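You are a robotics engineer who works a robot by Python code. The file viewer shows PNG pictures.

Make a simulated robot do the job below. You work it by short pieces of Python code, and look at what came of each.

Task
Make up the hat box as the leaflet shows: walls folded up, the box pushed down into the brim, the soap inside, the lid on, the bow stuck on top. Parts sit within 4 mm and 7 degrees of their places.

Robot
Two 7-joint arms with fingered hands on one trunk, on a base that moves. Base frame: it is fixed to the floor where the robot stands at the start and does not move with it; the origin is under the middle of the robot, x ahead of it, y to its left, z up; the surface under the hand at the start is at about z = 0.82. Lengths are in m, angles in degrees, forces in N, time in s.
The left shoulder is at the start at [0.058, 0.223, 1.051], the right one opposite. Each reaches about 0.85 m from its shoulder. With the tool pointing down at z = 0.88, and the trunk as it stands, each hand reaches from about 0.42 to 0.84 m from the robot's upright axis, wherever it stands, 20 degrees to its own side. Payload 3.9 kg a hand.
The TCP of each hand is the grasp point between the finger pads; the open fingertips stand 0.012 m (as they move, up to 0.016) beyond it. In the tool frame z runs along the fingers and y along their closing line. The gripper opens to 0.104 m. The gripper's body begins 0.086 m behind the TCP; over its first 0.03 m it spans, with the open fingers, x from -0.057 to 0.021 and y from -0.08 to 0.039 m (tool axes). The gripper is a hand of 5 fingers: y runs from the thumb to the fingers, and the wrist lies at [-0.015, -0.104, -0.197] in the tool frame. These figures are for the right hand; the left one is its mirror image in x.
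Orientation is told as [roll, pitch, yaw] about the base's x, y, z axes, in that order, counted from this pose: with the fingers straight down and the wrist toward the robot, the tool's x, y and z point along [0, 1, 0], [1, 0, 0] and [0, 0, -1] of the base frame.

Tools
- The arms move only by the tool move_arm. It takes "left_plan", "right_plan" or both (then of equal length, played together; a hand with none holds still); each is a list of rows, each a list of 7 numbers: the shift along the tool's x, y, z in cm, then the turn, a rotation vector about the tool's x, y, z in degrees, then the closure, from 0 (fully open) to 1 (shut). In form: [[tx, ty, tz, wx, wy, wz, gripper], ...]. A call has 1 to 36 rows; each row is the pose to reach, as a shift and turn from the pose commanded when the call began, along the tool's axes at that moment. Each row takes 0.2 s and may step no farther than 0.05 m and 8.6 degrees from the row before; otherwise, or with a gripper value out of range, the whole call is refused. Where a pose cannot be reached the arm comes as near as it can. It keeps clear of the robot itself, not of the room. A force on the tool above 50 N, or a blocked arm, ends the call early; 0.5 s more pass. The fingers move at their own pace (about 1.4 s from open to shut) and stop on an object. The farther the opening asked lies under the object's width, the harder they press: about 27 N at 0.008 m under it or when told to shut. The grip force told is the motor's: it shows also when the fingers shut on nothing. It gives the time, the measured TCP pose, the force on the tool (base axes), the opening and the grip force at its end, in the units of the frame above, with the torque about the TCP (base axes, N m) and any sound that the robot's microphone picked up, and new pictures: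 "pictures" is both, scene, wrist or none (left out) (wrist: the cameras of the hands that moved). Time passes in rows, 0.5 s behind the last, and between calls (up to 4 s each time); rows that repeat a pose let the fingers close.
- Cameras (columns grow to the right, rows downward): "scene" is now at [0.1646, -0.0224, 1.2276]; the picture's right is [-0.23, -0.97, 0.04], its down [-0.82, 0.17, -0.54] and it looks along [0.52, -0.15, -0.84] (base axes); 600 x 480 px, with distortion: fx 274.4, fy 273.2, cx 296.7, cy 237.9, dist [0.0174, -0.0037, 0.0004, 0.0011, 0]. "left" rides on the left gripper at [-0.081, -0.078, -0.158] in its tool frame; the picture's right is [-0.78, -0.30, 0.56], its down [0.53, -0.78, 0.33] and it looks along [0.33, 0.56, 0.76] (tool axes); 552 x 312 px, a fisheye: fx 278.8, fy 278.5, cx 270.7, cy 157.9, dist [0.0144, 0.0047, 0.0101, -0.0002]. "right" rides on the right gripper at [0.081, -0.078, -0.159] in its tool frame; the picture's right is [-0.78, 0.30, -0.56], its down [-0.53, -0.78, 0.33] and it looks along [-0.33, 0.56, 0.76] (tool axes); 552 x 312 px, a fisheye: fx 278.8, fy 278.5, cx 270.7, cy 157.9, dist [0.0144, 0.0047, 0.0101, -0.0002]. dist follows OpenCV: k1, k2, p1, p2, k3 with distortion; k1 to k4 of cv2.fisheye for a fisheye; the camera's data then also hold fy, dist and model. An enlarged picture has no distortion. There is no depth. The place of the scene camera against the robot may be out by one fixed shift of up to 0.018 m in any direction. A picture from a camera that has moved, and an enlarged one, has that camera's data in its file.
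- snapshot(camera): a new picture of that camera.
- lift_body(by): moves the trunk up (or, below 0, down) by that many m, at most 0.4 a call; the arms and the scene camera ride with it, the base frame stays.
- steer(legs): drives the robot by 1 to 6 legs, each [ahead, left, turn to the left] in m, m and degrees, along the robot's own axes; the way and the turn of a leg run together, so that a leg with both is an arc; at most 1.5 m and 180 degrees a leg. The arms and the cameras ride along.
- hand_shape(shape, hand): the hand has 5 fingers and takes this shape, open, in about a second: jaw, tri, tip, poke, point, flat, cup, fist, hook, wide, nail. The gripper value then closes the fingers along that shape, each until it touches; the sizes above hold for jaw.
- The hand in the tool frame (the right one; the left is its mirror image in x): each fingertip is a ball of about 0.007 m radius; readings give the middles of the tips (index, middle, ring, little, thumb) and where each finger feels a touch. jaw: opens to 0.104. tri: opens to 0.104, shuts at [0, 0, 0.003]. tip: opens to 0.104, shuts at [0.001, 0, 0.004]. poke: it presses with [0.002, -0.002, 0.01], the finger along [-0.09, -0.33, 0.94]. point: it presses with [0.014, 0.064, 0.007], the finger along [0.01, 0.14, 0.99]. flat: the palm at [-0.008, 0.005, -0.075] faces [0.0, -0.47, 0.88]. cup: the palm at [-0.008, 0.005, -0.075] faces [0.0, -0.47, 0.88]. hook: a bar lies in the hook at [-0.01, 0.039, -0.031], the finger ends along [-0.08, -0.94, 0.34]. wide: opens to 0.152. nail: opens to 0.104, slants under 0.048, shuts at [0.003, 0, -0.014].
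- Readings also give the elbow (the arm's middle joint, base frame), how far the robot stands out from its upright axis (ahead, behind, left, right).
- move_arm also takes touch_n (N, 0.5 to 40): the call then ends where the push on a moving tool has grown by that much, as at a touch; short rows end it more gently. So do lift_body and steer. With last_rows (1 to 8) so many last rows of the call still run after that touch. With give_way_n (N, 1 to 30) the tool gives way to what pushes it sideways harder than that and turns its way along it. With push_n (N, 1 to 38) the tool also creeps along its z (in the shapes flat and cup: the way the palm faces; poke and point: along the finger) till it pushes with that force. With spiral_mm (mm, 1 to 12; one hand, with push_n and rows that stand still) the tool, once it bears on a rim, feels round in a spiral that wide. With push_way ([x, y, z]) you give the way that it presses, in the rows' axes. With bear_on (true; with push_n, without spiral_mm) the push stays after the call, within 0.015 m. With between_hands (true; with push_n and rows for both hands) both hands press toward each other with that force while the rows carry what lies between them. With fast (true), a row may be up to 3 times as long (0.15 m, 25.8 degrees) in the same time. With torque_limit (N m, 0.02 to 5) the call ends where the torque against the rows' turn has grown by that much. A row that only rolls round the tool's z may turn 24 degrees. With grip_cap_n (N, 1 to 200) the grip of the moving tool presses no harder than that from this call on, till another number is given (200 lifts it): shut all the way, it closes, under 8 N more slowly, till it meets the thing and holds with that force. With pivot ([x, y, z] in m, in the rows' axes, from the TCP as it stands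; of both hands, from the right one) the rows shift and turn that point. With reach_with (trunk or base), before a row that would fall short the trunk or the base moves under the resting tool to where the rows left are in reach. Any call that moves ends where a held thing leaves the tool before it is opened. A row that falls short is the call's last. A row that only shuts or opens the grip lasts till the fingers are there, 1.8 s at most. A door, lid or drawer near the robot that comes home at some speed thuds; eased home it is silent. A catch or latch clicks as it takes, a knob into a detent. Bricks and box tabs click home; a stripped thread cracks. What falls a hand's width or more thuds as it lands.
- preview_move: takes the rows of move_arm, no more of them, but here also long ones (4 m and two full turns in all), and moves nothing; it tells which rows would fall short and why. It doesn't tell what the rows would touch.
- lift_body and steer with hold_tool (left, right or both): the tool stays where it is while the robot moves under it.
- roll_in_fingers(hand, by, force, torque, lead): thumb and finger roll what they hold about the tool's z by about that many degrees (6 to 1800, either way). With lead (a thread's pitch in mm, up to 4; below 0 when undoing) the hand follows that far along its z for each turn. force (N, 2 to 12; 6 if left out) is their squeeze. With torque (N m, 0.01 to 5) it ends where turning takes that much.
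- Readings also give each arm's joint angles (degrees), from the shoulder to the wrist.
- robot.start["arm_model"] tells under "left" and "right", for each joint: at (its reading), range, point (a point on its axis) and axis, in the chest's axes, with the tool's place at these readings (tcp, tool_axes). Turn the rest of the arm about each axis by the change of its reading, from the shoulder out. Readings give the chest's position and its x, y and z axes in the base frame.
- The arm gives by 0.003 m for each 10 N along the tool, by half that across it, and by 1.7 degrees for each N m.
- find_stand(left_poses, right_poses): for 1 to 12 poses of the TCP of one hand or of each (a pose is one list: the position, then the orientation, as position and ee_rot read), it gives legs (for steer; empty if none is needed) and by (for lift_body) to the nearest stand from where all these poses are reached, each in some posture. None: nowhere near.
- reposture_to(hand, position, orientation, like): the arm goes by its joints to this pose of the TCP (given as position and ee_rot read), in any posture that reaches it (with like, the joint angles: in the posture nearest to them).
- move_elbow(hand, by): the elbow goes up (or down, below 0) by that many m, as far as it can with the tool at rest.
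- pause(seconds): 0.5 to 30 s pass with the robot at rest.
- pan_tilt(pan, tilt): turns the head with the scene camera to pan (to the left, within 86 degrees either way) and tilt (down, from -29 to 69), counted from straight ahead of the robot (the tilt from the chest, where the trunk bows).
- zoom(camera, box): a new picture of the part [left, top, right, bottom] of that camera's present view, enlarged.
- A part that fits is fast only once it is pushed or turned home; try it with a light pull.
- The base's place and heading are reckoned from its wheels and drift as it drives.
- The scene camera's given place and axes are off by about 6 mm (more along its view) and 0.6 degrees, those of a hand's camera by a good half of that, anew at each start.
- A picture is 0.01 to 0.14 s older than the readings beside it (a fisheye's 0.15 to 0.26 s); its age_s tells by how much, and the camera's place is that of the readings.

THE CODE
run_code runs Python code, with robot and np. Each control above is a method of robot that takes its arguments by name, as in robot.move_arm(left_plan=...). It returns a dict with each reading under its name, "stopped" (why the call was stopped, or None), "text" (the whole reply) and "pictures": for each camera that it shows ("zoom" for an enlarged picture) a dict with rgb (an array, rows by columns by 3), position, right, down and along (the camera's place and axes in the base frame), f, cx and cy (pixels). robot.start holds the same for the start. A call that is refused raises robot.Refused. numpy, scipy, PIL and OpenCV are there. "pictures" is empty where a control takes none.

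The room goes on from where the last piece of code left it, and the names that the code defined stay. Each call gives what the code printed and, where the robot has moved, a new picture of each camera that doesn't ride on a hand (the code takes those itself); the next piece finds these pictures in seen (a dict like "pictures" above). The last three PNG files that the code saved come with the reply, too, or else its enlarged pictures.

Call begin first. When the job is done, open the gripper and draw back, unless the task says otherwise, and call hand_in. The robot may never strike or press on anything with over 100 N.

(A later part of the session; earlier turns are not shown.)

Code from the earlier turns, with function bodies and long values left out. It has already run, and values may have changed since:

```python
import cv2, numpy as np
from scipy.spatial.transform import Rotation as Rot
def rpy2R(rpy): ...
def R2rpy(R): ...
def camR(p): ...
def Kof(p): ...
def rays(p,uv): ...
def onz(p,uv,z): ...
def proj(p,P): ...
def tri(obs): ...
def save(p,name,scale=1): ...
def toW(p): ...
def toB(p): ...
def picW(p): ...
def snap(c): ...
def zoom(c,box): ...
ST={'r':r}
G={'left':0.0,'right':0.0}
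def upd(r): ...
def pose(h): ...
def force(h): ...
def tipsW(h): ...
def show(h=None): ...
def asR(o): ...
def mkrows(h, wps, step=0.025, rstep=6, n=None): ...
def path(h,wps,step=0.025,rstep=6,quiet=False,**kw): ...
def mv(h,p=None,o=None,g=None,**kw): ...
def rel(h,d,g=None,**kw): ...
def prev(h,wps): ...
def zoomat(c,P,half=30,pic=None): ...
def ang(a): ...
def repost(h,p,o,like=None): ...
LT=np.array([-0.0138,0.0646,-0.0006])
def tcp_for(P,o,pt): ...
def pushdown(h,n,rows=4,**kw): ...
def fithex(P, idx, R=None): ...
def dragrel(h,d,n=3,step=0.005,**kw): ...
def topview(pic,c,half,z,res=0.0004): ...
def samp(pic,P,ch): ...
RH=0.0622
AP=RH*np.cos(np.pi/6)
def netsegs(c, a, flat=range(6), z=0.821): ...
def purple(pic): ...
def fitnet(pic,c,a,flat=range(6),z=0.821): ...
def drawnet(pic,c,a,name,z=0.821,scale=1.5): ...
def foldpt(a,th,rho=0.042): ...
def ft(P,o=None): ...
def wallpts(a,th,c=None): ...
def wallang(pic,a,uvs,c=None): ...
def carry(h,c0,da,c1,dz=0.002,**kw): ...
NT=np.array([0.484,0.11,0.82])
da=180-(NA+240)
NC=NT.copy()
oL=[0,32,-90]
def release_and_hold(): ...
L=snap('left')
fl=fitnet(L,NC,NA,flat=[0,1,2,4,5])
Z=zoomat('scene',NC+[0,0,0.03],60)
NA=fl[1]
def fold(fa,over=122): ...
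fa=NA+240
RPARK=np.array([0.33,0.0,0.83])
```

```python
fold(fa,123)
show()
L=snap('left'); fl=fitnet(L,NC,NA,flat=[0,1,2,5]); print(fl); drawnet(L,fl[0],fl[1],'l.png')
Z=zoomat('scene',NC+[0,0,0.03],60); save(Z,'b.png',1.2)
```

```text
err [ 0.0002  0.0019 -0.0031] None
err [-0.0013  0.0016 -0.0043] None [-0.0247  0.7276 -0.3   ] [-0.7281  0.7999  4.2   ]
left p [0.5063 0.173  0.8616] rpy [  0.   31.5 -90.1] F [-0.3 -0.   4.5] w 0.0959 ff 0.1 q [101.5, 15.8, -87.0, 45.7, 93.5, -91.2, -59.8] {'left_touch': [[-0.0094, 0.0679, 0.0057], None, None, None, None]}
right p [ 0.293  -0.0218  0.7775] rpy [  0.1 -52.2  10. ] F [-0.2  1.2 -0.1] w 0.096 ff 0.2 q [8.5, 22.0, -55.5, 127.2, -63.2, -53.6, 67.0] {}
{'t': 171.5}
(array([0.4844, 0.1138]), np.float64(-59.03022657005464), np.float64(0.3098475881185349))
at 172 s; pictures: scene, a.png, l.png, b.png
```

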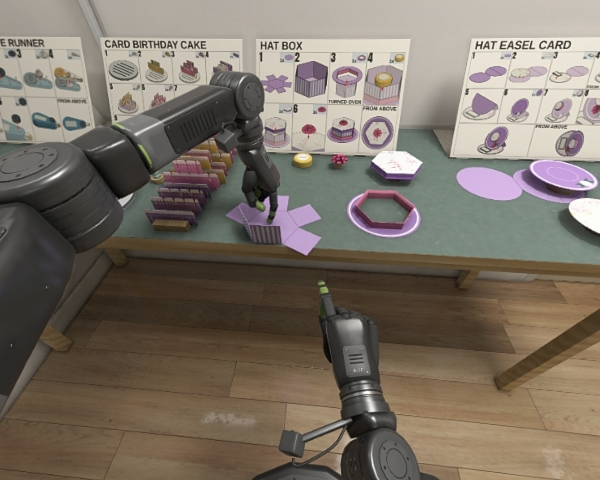

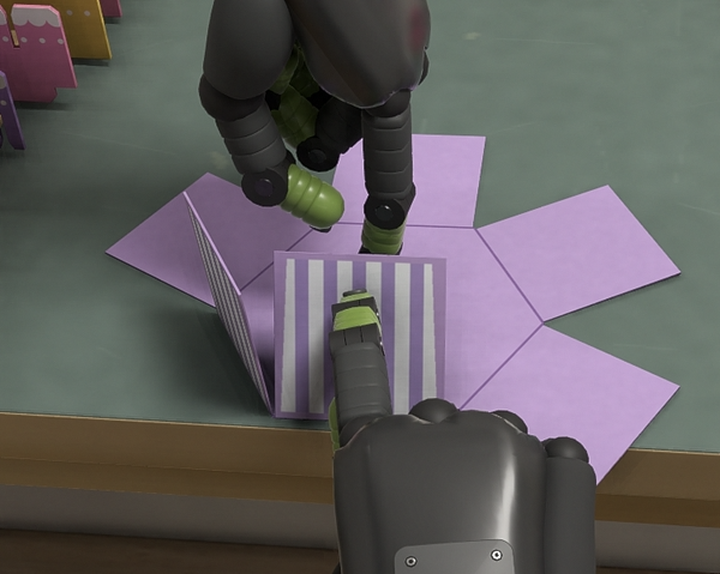

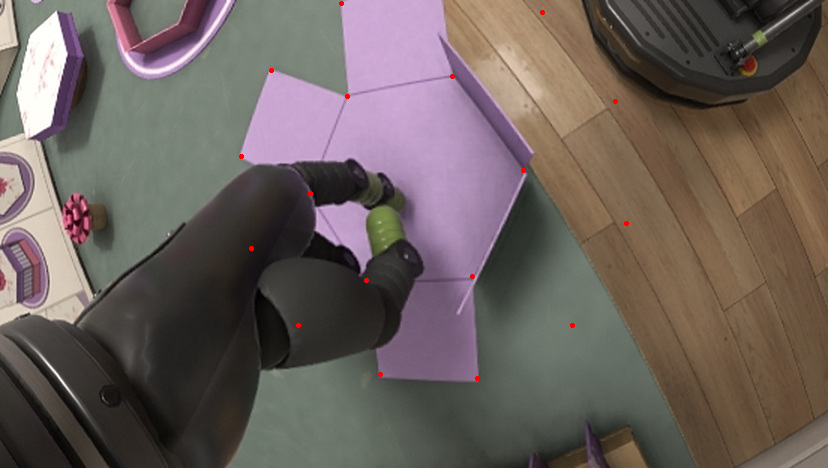

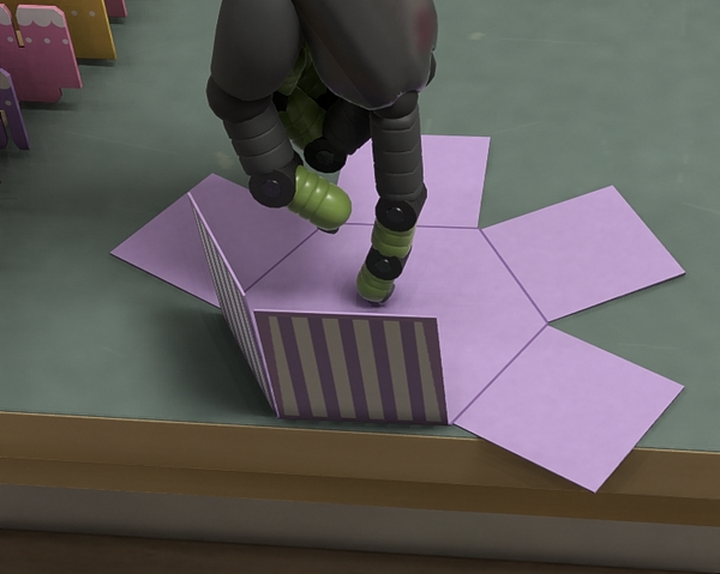

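```python
print(wallang(L,fa,np.array([[440,34],[533,155]])/1.5))
for t in (75,80,85,90): print(t,proj(L,wallpts(fa-60,t))*1.5, proj(L,wallpts(fa,t))*1.5)
```

```text
(np.float64(5.394036730362199), np.float64(82.0))
75 [[484.9903 323.7934]
 [553.4147 186.415 ]] [[548.729  139.7176]
 [454.4201  21.5569]]
80 [[473.2436 318.8498]
 [541.0699 180.479 ]] [[537.7331 147.3256]
 [443.7731  28.2846]]
85 [[461.4146 313.3936]
 [528.3738 174.4667]] [[526.4358 155.2585]
 [433.176   35.6579]]
90 [[449.7048 307.5157]
 [515.5552 168.4903]] [[515.0381 163.3752]
 [422.8078  43.5581]]
at 172 s; pictures: none, as the robot has not moved
```

```python
def refold(fa,over):
    path('right',[ft(foldpt(fa,75,0.044)+ang(fa)*0.03),ft(foldpt(fa,75,0.044))],quiet=True)
    path('right',[ft(foldpt(fa,t,0.044)) for t in list(range(80,over,5))]+[ft(foldpt(fa,over,0.044))]*4+[ft(foldpt(fa,t,0.044)) for t in (112,100,90,80,70,60)]+[ft(foldpt(fa,60,0.044)+ang(fa)*0.04),ft(RPARK)],step=0.02,quiet=True)
refold(fa,128)
def pinch(fa,depth=0.048):
    rel('left',[0,0,0.10],step=0.02,quiet=True)
    upd(robot.hand_shape(shape='tri',hand='left')); G['left']=0
    oP=[0,0,fa-180]; PW=NC+ang(fa)*(AP+0.003)
    mv('left',PW+[0,0,0.125],oP,0.7,quiet=True)
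    path('left',[(PW+[0,0,0.08],oP,0.7,3)],quiet=True)
    r=path('left',[(PW+[0,0,depth],oP,0.7),(None,None,None)],step=0.008,quiet=True); print(r['stopped'],pose('left')[0]-PW)
    r=path('left',[(None,None,0.85),(None,None,0.92),(None,None,1.0,3)],grip_cap_n=6)
pinch(fa)
flat=[0,1,2,5]
L=snap('left'); fl=fitnet(L,NC,NA,flat=flat); print(fl); drawnet(L,fl[0],fl[1],'l.png')
```

```text
None [ 0.0002 -0.0013  0.0476]
left p [0.4275 0.1125 0.8673] rpy [ 0.  -0.1  1. ] F [ 0.4  0.8 -0.1] w 0.0001 ff 6.1 q [103.1, 37.2, -92.2, 107.7, 57.0, -78.3, 75.7] {'left_touch': [[-0.0097, 0.0021, 0.0038], [0.0077, -0.0006, 0.0041], None, None, [-0.0002, -0.0002, 0.0029]]}
{'t': 192.5}
(array([0.4812, 0.1211]), np.float64(-53.73602206899661), np.float64(0.4534825755093906))
at 192 s; pictures: scene, l.png
```

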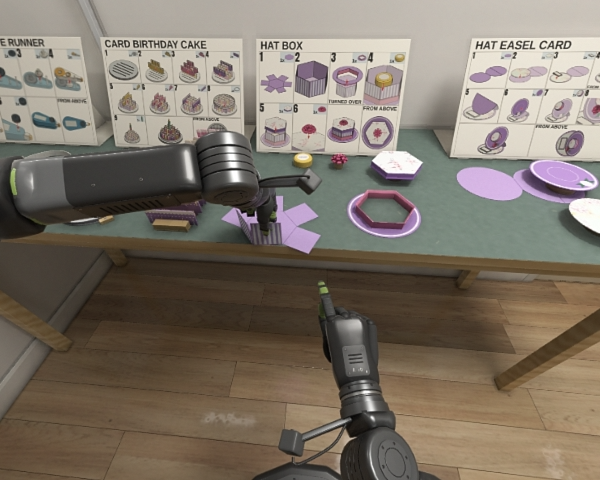

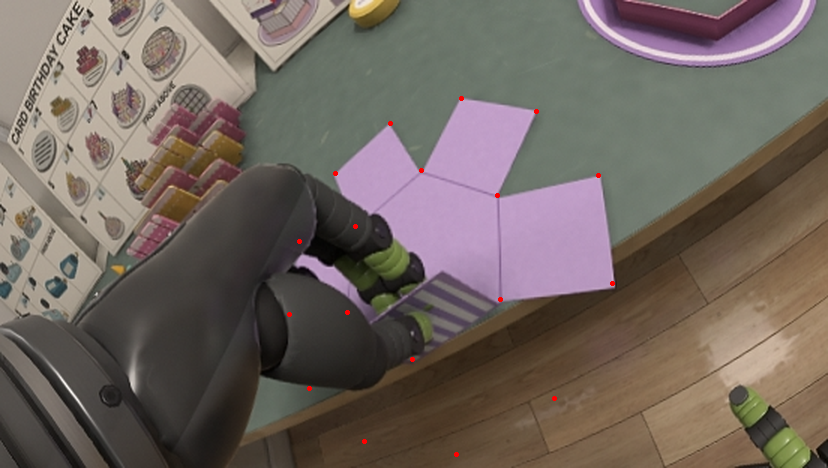

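```python
NT=np.array([0.485,0.11,0.82])
def turn_to(k,flat):
    global NC,NA
    da=(180-(NA+60*k)+180)%360-180; print('da',da)
    r=carry('left',NC.copy(),da,NT,quiet=True); print(r['stopped'])
    NC=NT.copy(); NA=NA+da
    L=snap('left'); fl=fitnet(L,NC,NA,flat=flat); print(fl)
    assert np.linalg.norm(fl[0]-NC[:2])<0.012 and abs(fl[1]-NA)<6
    NC[:2]=fl[0]; NA=fl[1]
    release_and_hold()
    L=snap('left'); fl=fitnet(L,NC,NA,flat=flat); print(fl); drawnet(L,fl[0],fl[1],'l.png')
    assert np.linalg.norm(fl[0]-NC[:2])<0.008 and abs(fl[1]-NA)<5
    NC[:2]=fl[0]; NA=fl[1]
NC[:2]=fl[0]; NA=fl[1]
turn_to(5,[0,1,2,5])
fa=(NA+300)%360; print(fa)
fold(fa,128)
L=snap('left'); drawnet(L,NC,NA,'l.png')
Z=zoomat('scene',NC+[0,0,0.03],60); save(Z,'b.png',1.2)
```

```text
da -66.26397793100338
None
(array([0.4835, 0.1095]), np.float64(-119.87024099763468), np.float64(0.3774109856910625))
None [0.0007 0.0017 0.03  ]
left p [0.505  0.1673 0.8617] rpy [  0.1  31.8 -90.1] F [0.6 0.7 3.1] w 0.0 ff 0.0 q [103.2, 15.4, -91.8, 45.9, 97.7, -89.2, -59.3] {'left_touch': [[-0.0101, 0.0703, 0.0052], None, None, None, None]}
{'t': 209.4}
[-0.0002  0.0028  0.0094]
(array([0.4867, 0.108 ]), np.float64(-121.00168769362524), np.float64(0.3899365520677726))
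178.99831230637477
err [-0.0002  0.0018 -0.0031] None
err [-0.0013 -0.0004 -0.005 ] None [ 0.9945 -0.1449  0.5   ] [-1.3095 -0.2919  4.    ]
at 224 s; pictures: scene, a.png, l.png, b.png
```

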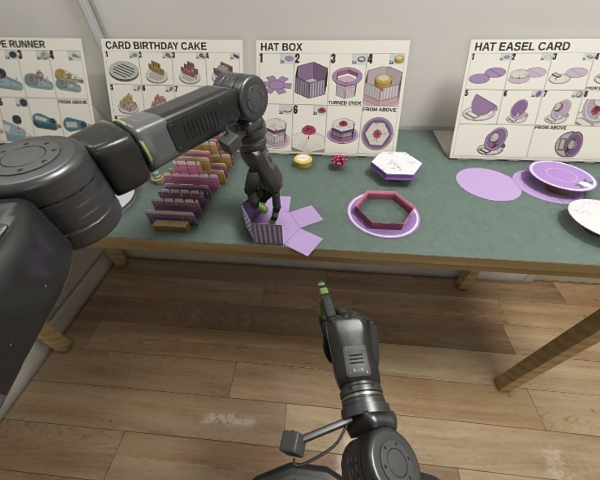

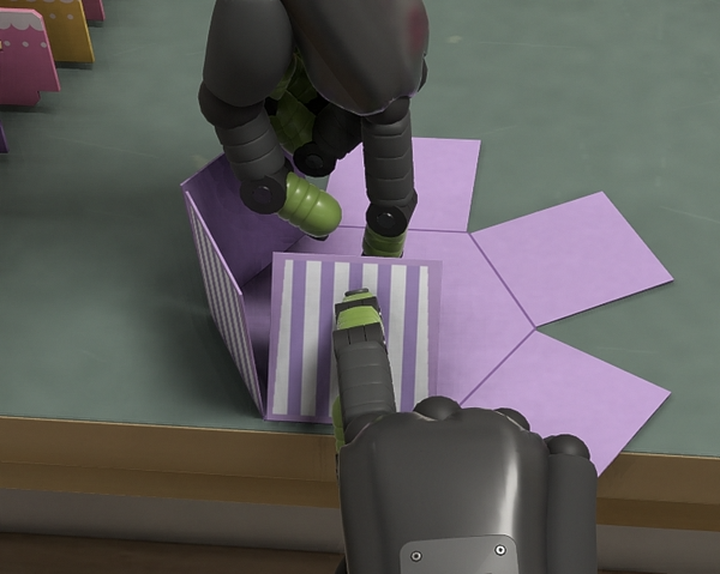

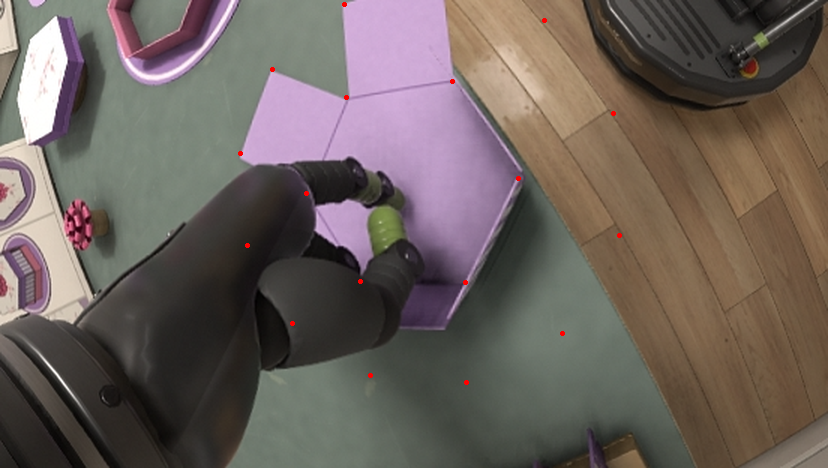

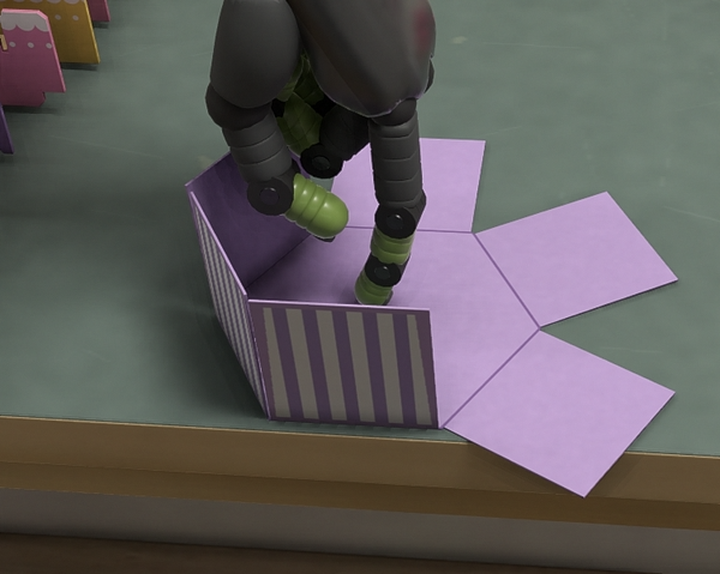

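```python
def cycle(k,flat,over=126):
    global fa,NA
    pinch(fa)
    L=snap('left'); fl=fitnet(L,NC,NA+4,flat=flat); print(fl); drawnet(L,fl[0],fl[1],'l.png')
    assert np.linalg.norm(fl[0]-NC[:2])<0.015 and abs(fl[1]-NA-4)<6
    NC[:2]=fl[0]; NA=fl[1]
    turn_to(k,flat)
    fa=(NA+60*k)%360; print(fa)
    fold(fa,over)
    L=snap('left'); drawnet(L,NC,NA,'l.png')
    Z=zoomat('scene',NC+[0,0,0.03],60); save(Z,'b.png',1.2)
cycle(0,[0,1,2])
```

```text
None [-0.0017  0.0007  0.0483]
left p [0.4276 0.1096 0.8681] rpy [ 0.5  0.1 -0.8] F [-0.7  0.3 -0.1] w 0.0025 ff 5.9 q [108.3, 36.5, -98.6, 107.0, 59.7, -73.8, 76.1] {'left_touch': [[-0.0091, 0.0017, 0.0026], [0.0085, -0.001, 0.0033], None, None, [-0.0006, -0.0013, 0.0013]]}
{'t': 235.7}
(array([0.4832, 0.1155]), np.float64(-115.89739182173764), np.float64(0.5064184559699777))
da -64.10260817826236
None
(array([0.4851, 0.1156]), np.float64(-178.29584273570387), np.float64(0.5366327101725045))
None [0.0012 0.0019 0.0306]
left p [0.5065 0.171  0.8602] rpy [ -0.3  31.4 -90.5] F [-0.1  0.3  5.4] w 0.0959 ff 0.0 q [103.6, 15.3, -94.8, 44.7, 100.6, -87.9, -60.8] {'left_touch': [[-0.0098, 0.0677, 0.0054], None, None, None, None]}
{'t': 252.9}
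[-0.0014  0.0017  0.0086]
(array([0.4844, 0.1121]), np.float64(-182.6259462984538), np.float64(0.5057229483859139))
177.3740537015462
err [-0.0016 -0.0002 -0.0037] None
err [-0.001   0.001  -0.0021] None [-0.2664 -0.655   0.5   ] [1.2853 0.1948 4.6   ]
at 268 s; pictures: scene, a.png, l.png, b.png
```

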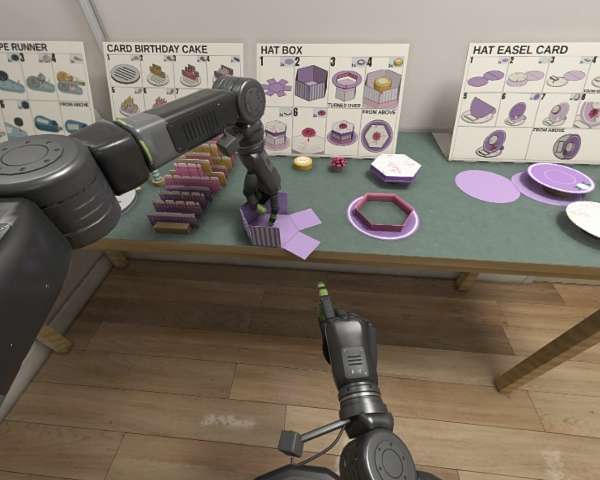

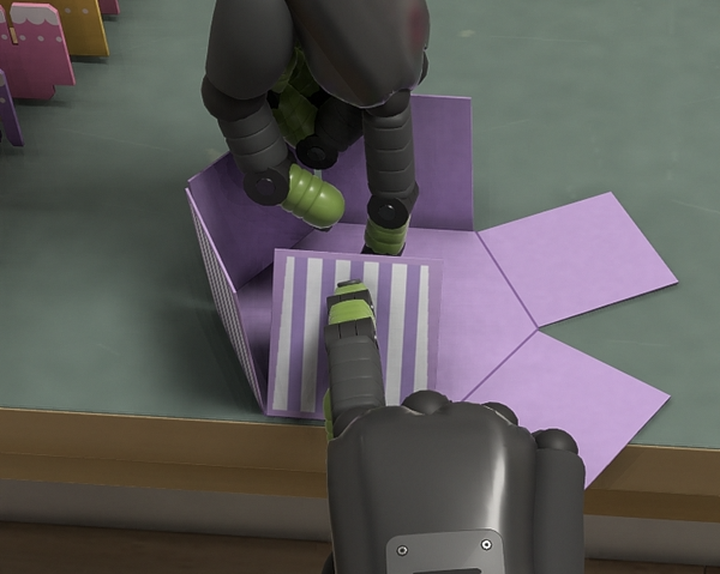

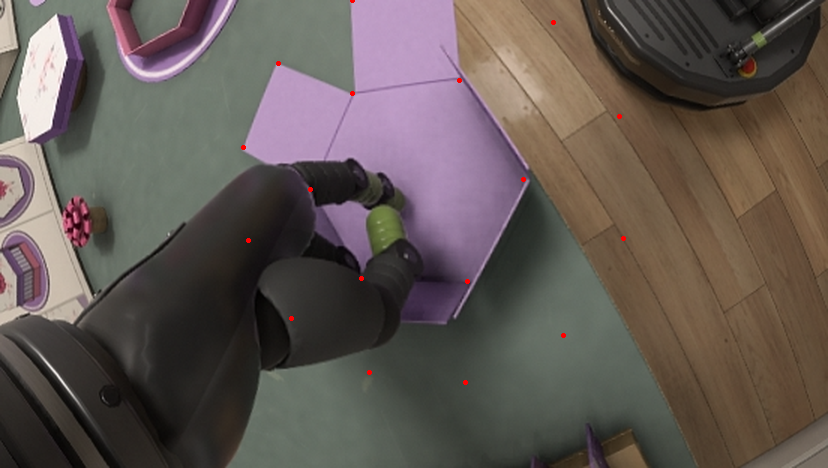

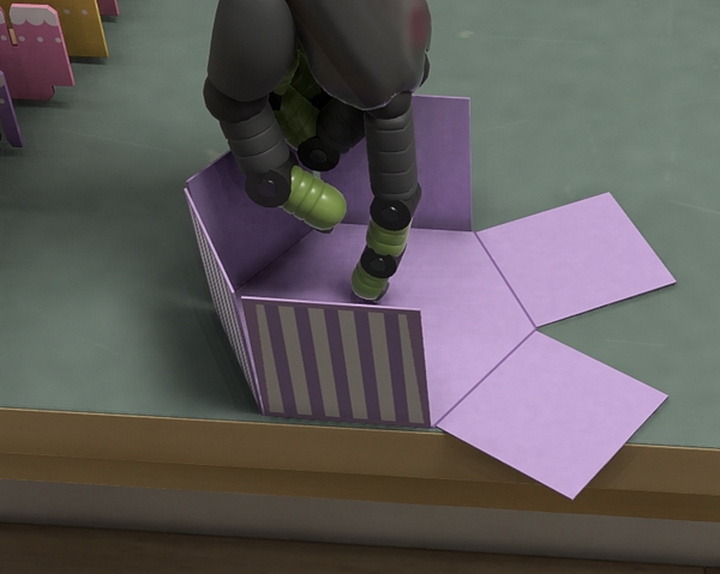

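```python
cycle(1,[1,2],127)
```

```text
None [-0.0008 -0.0005  0.0483]
left p [0.4265 0.1144 0.868 ] rpy [-0.2 -0.2 -2.5] F [-0.5 -0.4 -0.1] w 0.0008 ff 6.4 q [110.8, 37.5, -102.9, 107.8, 60.7, -69.3, 76.0] {'left_touch': [[-0.0088, 0.0019, 0.0041], [0.0091, 0.0006, 0.0035], None, None, [-0.0007, 0.0006, 0.0024]]}
{'t': 280.6}
(array([0.4827, 0.1146]), np.float64(-182.03303796110677), np.float64(0.6120571631171238))
da -57.96696203889326
None
(array([0.4838, 0.1144]), np.float64(-239.0574415871753), np.float64(0.645144780683361))
None [0.0002 0.0023 0.0312]
left p [0.5039 0.1695 0.8613] rpy [  0.1  31.5 -89.9] F [-0.2  0.9  3.6] w 0.0961 ff 0.1 q [105.0, 15.5, -98.4, 45.9, 103.6, -86.2, -59.9] {'left_touch': [[-0.0102, 0.0691, 0.0048], None, None, None, None]}
{'t': 296.8}
[-0.0016  0.0006  0.0091]
(array([0.4826, 0.1162]), np.float64(-236.44915813660978), np.float64(0.5837985489043757))
183.55084186339022
err [-0.0013 -0.0011 -0.0017] None
err [ 0.0005  0.0027 -0.006 ] None [-0.0005  0.8246  0.9   ] [0.5577 0.1701 3.6   ]
at 311 s; pictures: scene, a.png, l.png, b.png
```

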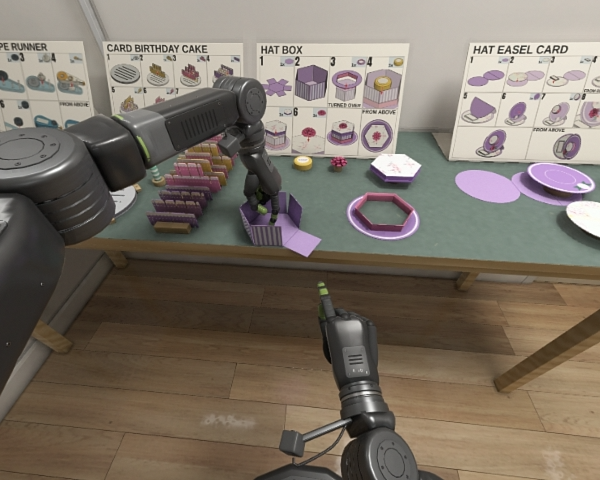

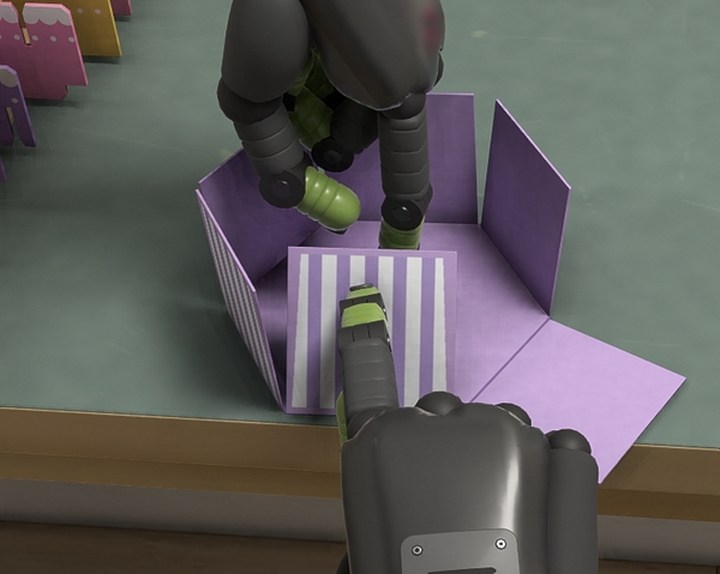

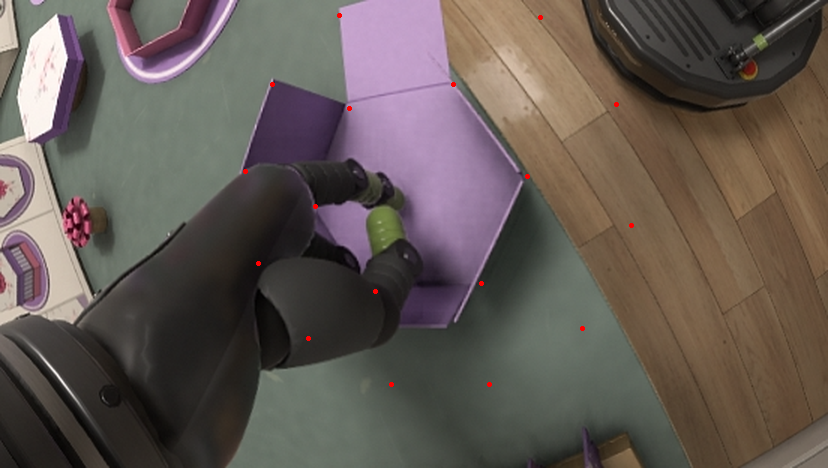

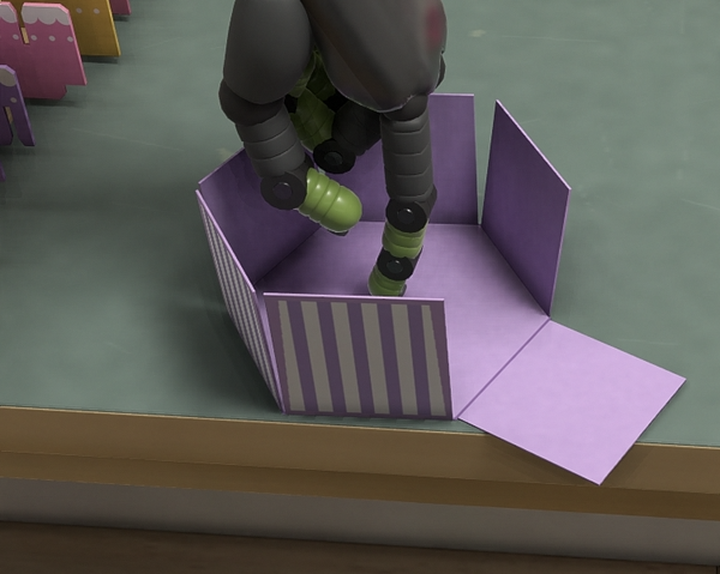

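```python
P=onz(L,np.array([[469,284],[523,175],[451,81],[346,101]])/1.5,0.821); h=fithex(P,[0,1,2,3]); print(h)
NC[:2]=h[0]; fa=h[1]+90; NA=fa-60; print(NC,fa)
pinch(fa)
L=snap('left'); fl=fitnet(L,NC,NA+3,flat=[2]); print(fl); drawnet(L,fl[0],fl[1],'l.png')
```

```text
(array([0.4864, 0.1096]), np.float64(90.7317734462167), np.float64(0.06286599241230519), np.float64(0.0010049842592030987))
[0.4864 0.1096 0.82  ] 180.73177344621672
None [0.0003 0.0004 0.0493]
left p [0.4298 0.1095 0.8693] rpy [0.2 0.  1. ] F [-0.1  0.1  0.1] w 0.0002 ff 5.8 q [114.2, 34.2, -108.0, 105.9, 62.3, -68.4, 81.1] {'left_touch': [[-0.0089, 0.0015, 0.0039], [0.0081, 0.0004, 0.0035], None, None, [-0.0008, 0.0004, 0.0033]]}
{'t': 323.1}
(array([0.4865, 0.1144]), np.float64(121.5688815257446), np.float64(0.7606304997183923))
at 323 s; pictures: scene, l.png
```

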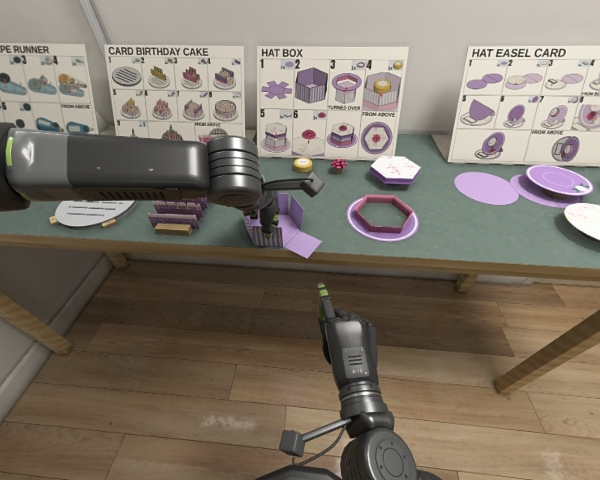

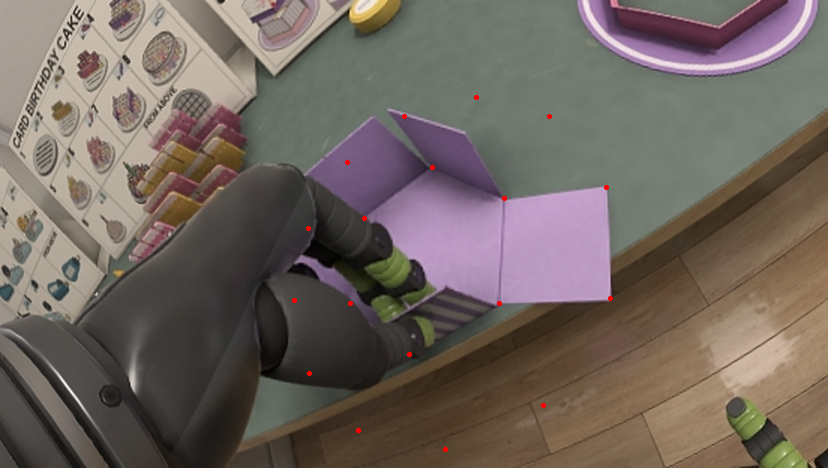

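```python
NC[:2]=fl[0]; NA=fl[1]
da=(180-(NA+120)+180)%360-180; print(da)
r=carry('left',NC.copy(),da,NT,quiet=True); NC=NT.copy(); NA+=da
release_and_hold()
L=snap('left'); drawnet(L,NC,NA,'l.png')
fa=180
fold(fa,127)
L=snap('left'); drawnet(L,NC,NA,'l.png')
Z=zoomat('scene',NC+[0,0,0.03],60); save(Z,'b.png',1.2)
print(ST['r']['chest position'],ST['r']['left_elbow'],ST['r']['trunk travel left (down, up)'])
```

```text
-61.56888152574459
None [-0.0018  0.0009  0.0288]
left p [0.5062 0.1651 0.8627] rpy [  0.2  31.9 -89.7] F [0.  0.5 4.2] w 0.0958 ff 0.1 q [106.4, 14.5, -102.2, 45.3, 106.7, -84.8, -60.1] {'left_touch': [[-0.0107, 0.0688, 0.0054], None, None, None, None]}
{'t': 339.6}
[-0.0003  0.0006  0.0097]
err [-0.0023  0.0015 -0.0018] None
err [-0.     -0.0002 -0.0041] None [-0.2666 -0.2427  0.6   ] [0.121  0.4851 3.6   ]
[-0.2159, -0.213, 1.0629] [0.0654, 0.1477, 1.0942] [-0.18, 0.211]
at 354 s; pictures: scene, a.png, l.png, b.png
```

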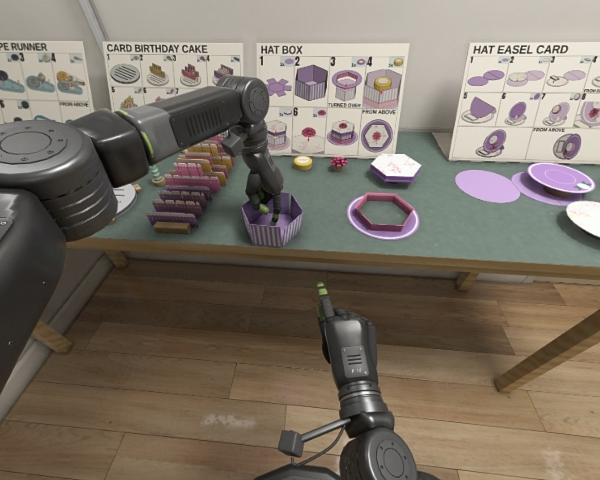

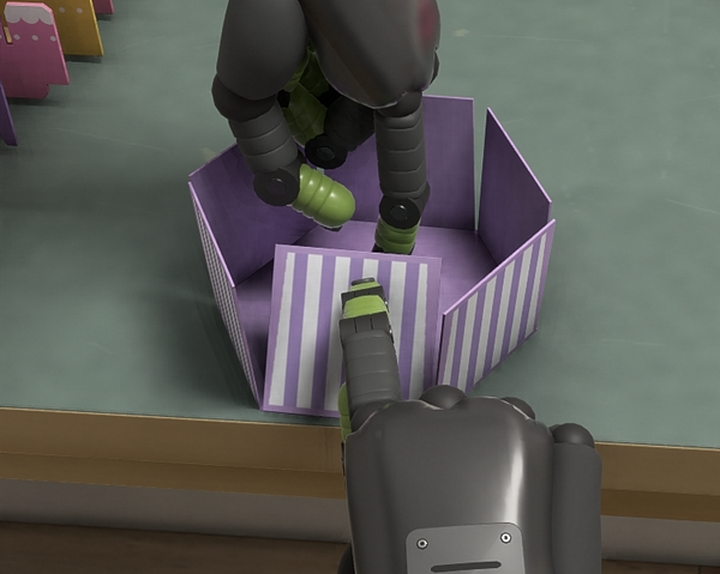

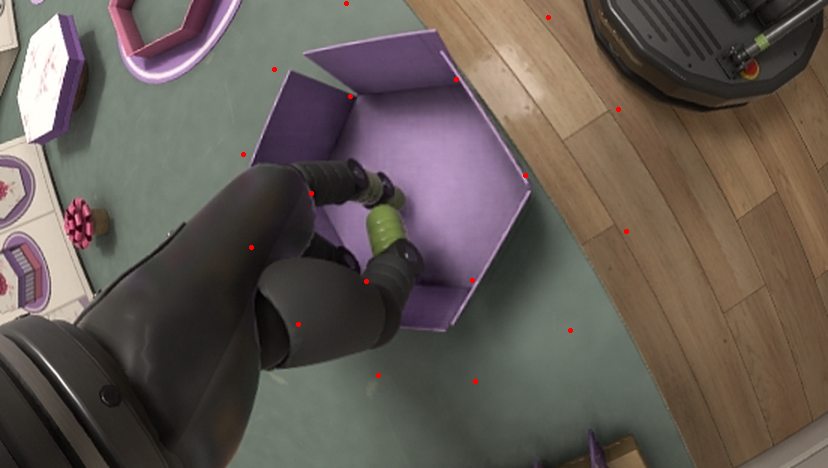

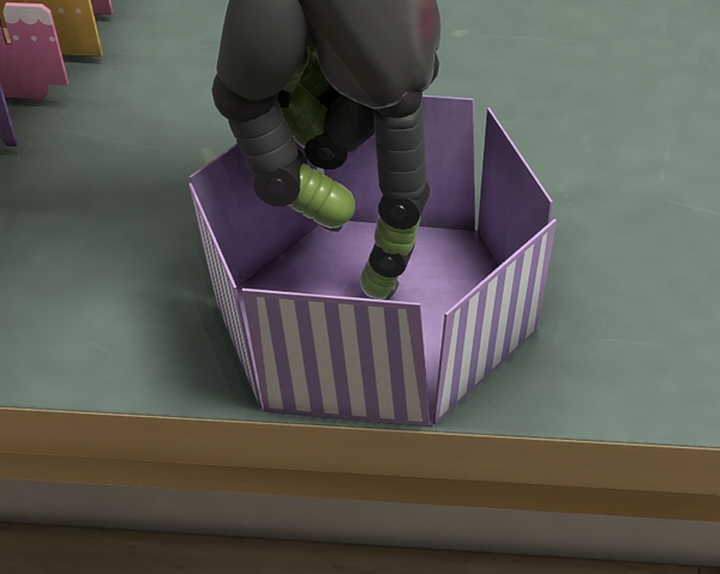

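```python
P=onz(L,np.array([[480,284],[459,83],[353,98]])/1.5,0.821); h=fithex(P,[0,2,3]); print(h)
NC[:2]=h[0]; fa=h[1]+150; print(NC,fa)
HP=NC+0.008*ang(fa-180)
oL2=[0,32,-48]
rel('left',[0,0,0.012],step=0.004,quiet=True)
w=[(tcp_for(HP+[0,0,0.022],[0,32,y],LT),[0,32,y],0) for y in np.linspace(-90,-48,9)]
path('left',w)
mv('left',tcp_for(HP+[0,0,-0.003],oL2,LT),oL2,step=0.002,touch_n=2,quiet=True)
r=pushdown('left',4,bear_on=True); print(tipsW('left')[0]-HP)
oR=[0,-42,50]
prev('right',[ft(RPARK+[0.03,-0.02,0.05]),ft(foldpt(fa,70,0.044)+ang(fa)*0.03),ft(foldpt(fa,126,0.044))])
L=snap('left'); drawnet(L,NC,fa,'l.png')
```

```text
(array([0.484, 0.113]), np.float64(90.83806260062984), np.float64(0.06273866136396632), np.float64(0.0011968323006989528))
[0.484 0.113 0.82 ] 240.83806260062983
left p [0.4614 0.1696 0.8751] rpy [ -0.2  32.2 -48.4] F [-0.2  0.   1. ] w 0.0959 ff 0.0 q [111.0, 23.4, -105.4, 62.3, 105.6, -81.2, -11.2] {}
{'t': 357.1}
left p [0.4629 0.1691 0.8672] rpy [  0.5  31.7 -47.6] F [-0.7  0.6  4.7] w 0.0959 ff 0.1 q [110.2, 23.7, -105.3, 63.0, 104.5, -79.8, -10.4] {'left_touch': [None, None, [0.0281, 0.021, -0.0294], None, None]}
{'t': 360.1}
[ 0.0004 -0.0007  0.015 ]
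every row is in reach
right fingertips at the last pose, as now bent (base frame): [[0.325, 0.006, 0.858], [0.307, -0.085, 0.855], [0.318, -0.098, 0.857], [0.327, -0.105, 0.86], [0.304, -0.03, 0.858]]
at 360 s; pictures: scene, l.png
```

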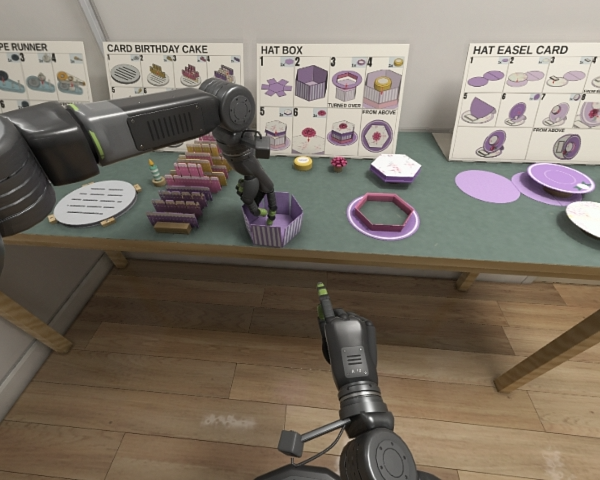

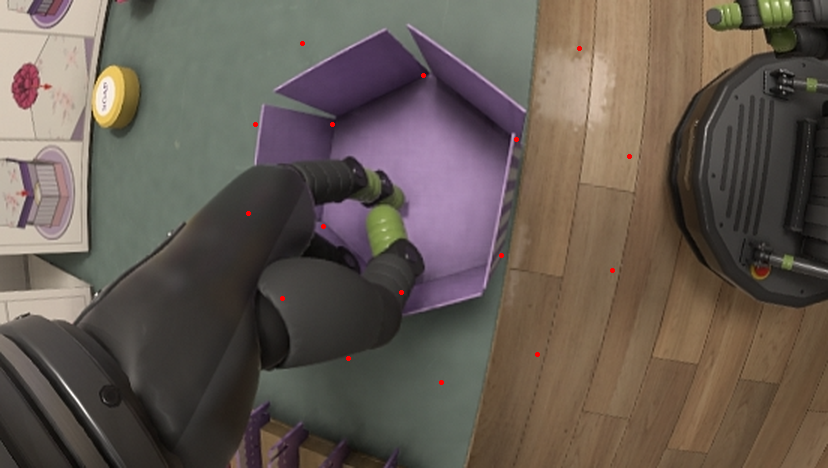

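```python
P=onz(L,np.array([[429,74],[333,118]])/1.5,0.821); print(P, NC+RH*ang(210), NC+RH*ang(270))
oR=[0,-52,10]
fa=fa-60
pinch(fa)
L=snap('left'); drawnet(L,NC,fa,'l.png')
```

```text
[[0.4819 0.05   0.821 ]
 [0.5383 0.0787 0.821 ]] [0.4301 0.0819 0.82  ] [0.484  0.0508 0.82  ]
None [-0.0002  0.0008  0.0473]
left p [0.4269 0.1133 0.8674] rpy [ 0.4 -0.3  1.3] F [-0.7 -0.1  0.4] w 0.0037 ff 6.1 q [120.0, 33.6, -114.3, 107.7, 64.3, -65.0, 84.0] {'left_touch': [[-0.0091, 0.0024, 0.0031], [0.0073, 0.0009, 0.0032], None, None, [-0.0001, 0.0011, 0.0022]]}
{'t': 370.3}
at 370 s; pictures: scene, l.png
```

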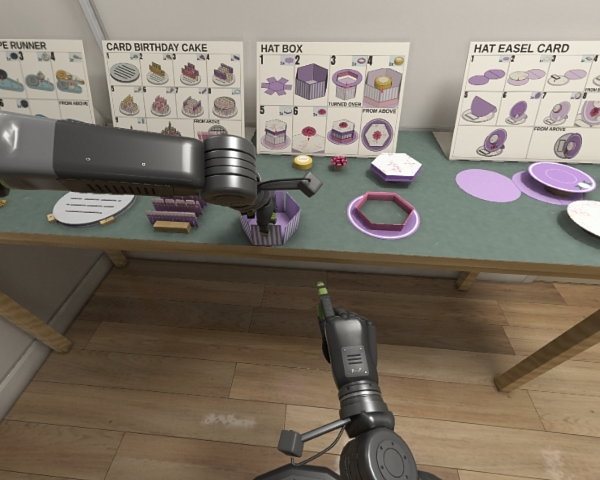

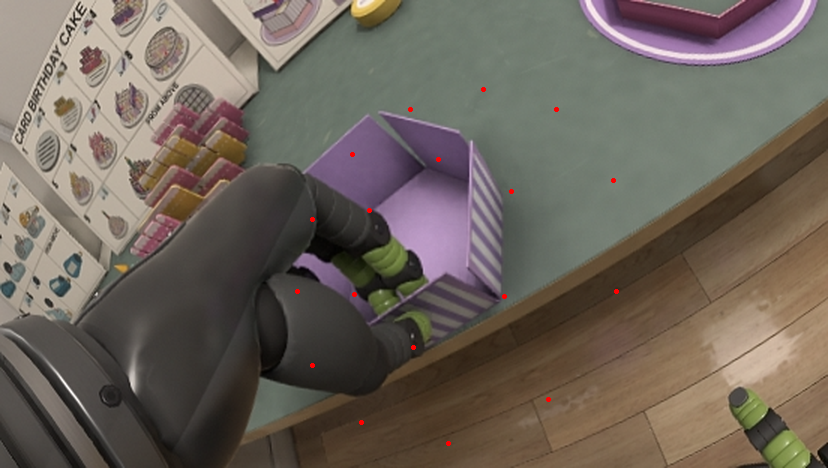

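```python
P=onz(L,np.array([[501,300],[425,168]])/1.5,0.821); h=fithex(P,[0,2]); print(h)
NC[:2]=h[0]; fa=(h[1]-30)%360; print(NC,fa)
da=180-(fa+60)
r=carry('left',NC.copy(),da,NT,quiet=True); NC=NT.copy(); fa=180
release_and_hold()
L=snap('left'); drawnet(L,NC,fa,'l.png')
```

```text
(array([0.4812, 0.1202]), np.float64(-144.87920706214362), np.float64(0.06330443216144842), np.float64(2.2591401799415137e-16))
[0.4812 0.1202 0.82  ] 185.12079293785638
None [0.0004 0.0018 0.0319]
left p [0.5066 0.1667 0.8618] rpy [  0.2  31.8 -90.1] F [-0.6 -0.6  3.1] w 0.096 ff 0.1 q [106.7, 13.8, -105.1, 44.2, 109.2, -83.7, -61.3] {'left_touch': [[-0.011, 0.0681, 0.0053], None, None, None, None]}
{'t': 386.2}
[-0.0003  0.0019  0.0098]
at 386 s; pictures: scene, l.png
```

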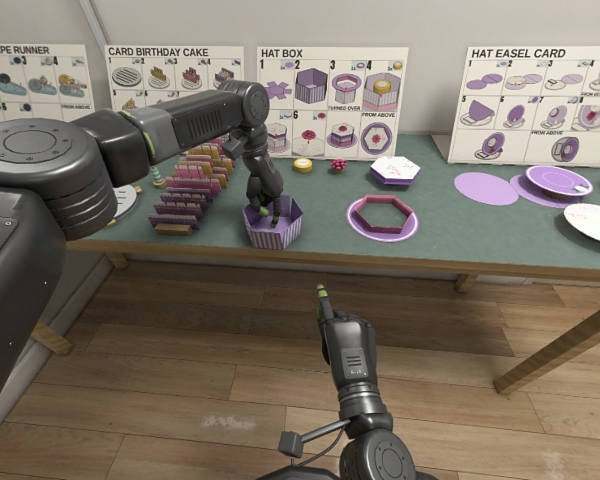

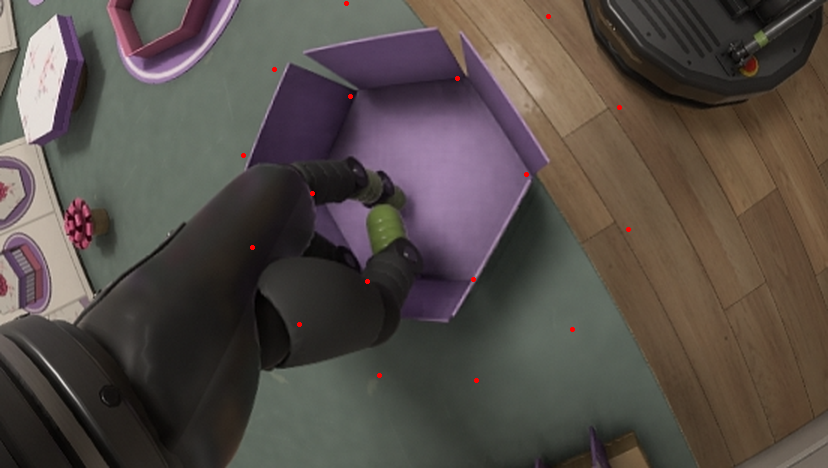

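```python
P=onz(L,np.array([[476,280],[467,78],[359,91]])/1.5,0.821); h=fithex(P,[0,2,3]); print(h)
NC[:2]=h[0]; fa=h[1]+90
refold(fa,129)
rel('left',[0,0,0.10],step=0.02,quiet=True)
upd(robot.hand_shape(shape='tri',hand='left')); G['left']=0
mv('left',[0.50,0.19,0.98],[0,20,-60],0.7)
L=snap('left'); drawnet(L,NC,fa,'l.png')
Z=zoomat('left',NC+[0,0,0.03],90,L); save(Z,'a.png',1.5)
Z2=zoomat('scene',NC+[0,0,0.03],50); save(Z2,'b.png',1.2)
```

```text
(array([0.4816, 0.1109]), np.float64(87.78125123765359), np.float64(0.06222219663257074), np.float64(0.0001044425101793951))
left p [0.4988 0.1907 0.9798] rpy [  0.   19.7 -60.2] F [ 0.4 -0.1  0.5] w 0.0337 ff 0.0 q [117.5, 24.2, -101.3, 50.6, 115.0, -83.8, -34.0] {}
{'t': 399.1}
at 399 s; pictures: scene, l.png, a.png, b.png
```

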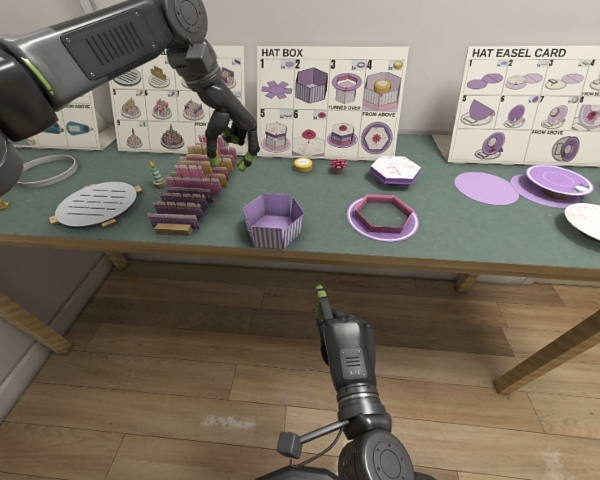

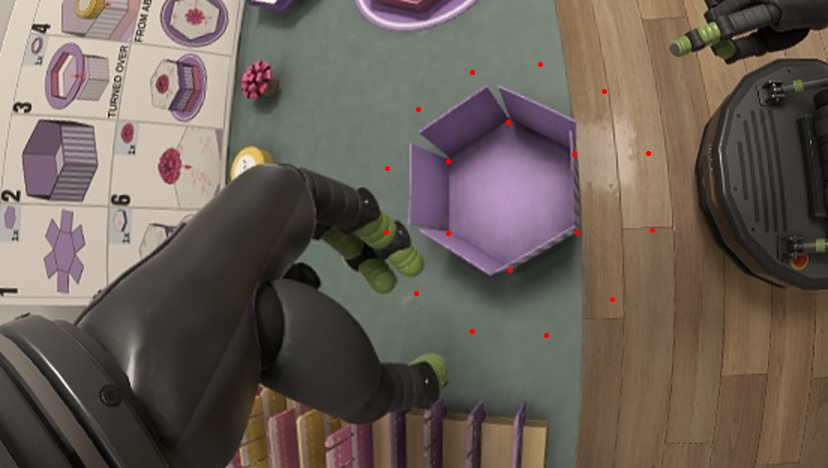

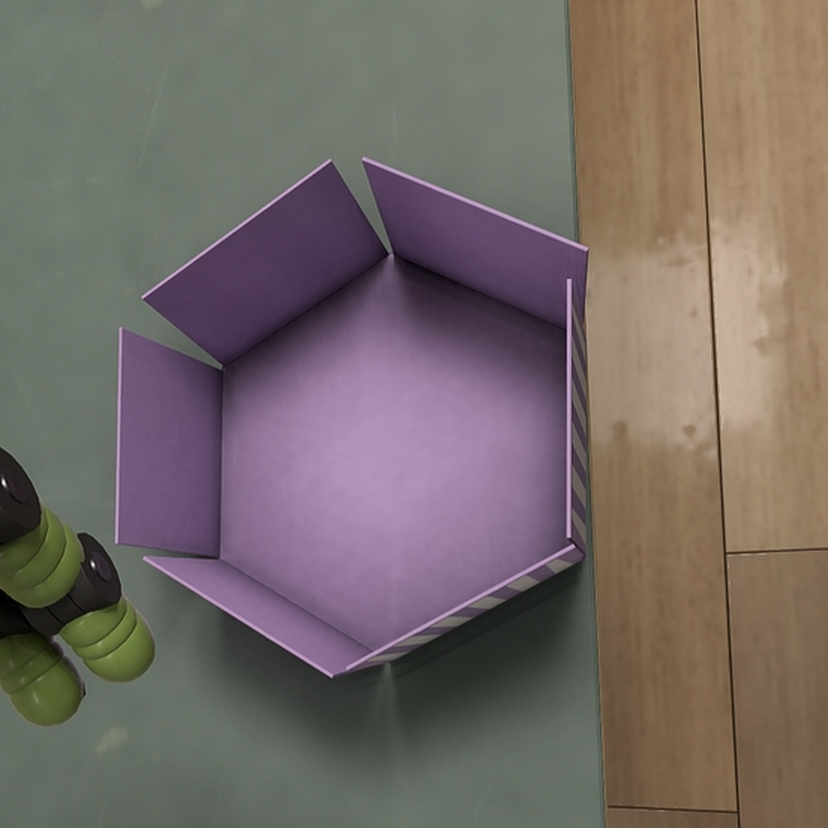

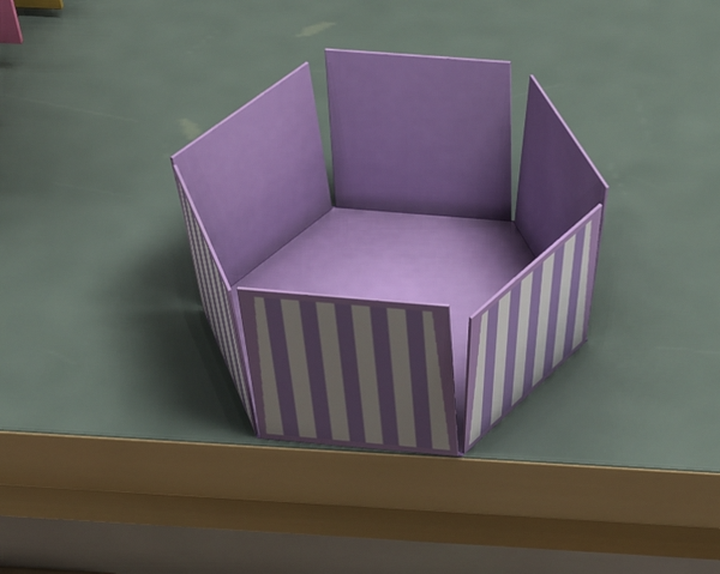

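```python
P=onz(Z,np.array([[391,255],[222,367],[218,559]])/1.5,0.821); h=fithex(P,[0,1,2]); print(h)
NC[:2]=h[0]; a0=h[1]+30
tops={0:[[331,160],[142,298]],1:[[121,328],[117,543]],2:[[145,559],[334,677]],3:[[347,670],[576,546]],4:[[569,541],[568,279]],5:[[588,248],[363,158]]}
for k,uv in tops.items(): print(round(a0+60*k),wallang(Z,a0+60*k,np.array(uv)/1.5))
mv('left',[0.53,-0.03,0.97],[0,10,-45],0.7)
L=snap('left'); BC=np.array([0.548,-0.145,0.82])
ZB=zoomat('left',BC+[0,0,0.02],95,L); save(ZB,'a.png',1.5); save(L,'l.png',1.5)
```

```text
(array([0.4809, 0.1092]), np.float64(-92.87104305136224), np.float64(0.0625998725660542), np.float64(0.000358402432234482))
-63 (np.float64(4.663009614885482), np.float64(83.0))
-3 (np.float64(3.340715606251834), np.float64(81.0))
57 (np.float64(7.233622811675204), np.float64(86.0))
117 (np.float64(6.193688763427502), np.float64(88.0))
177 (np.float64(8.081888074013335), np.float64(90.5))
237 (np.float64(3.7899619642916065), np.float64(83.0))
left p [ 0.5297 -0.0313  0.9685] rpy [  0.1  10.2 -44.8] F [-0.  -0.6 -0.1] w 0.0309 ff 0.1 q [114.5, -0.9, -100.3, 37.2, 111.0, -69.7, -7.4] {}
{'t': 401.4}
at 401 s; pictures: scene, a.png, l.png
```

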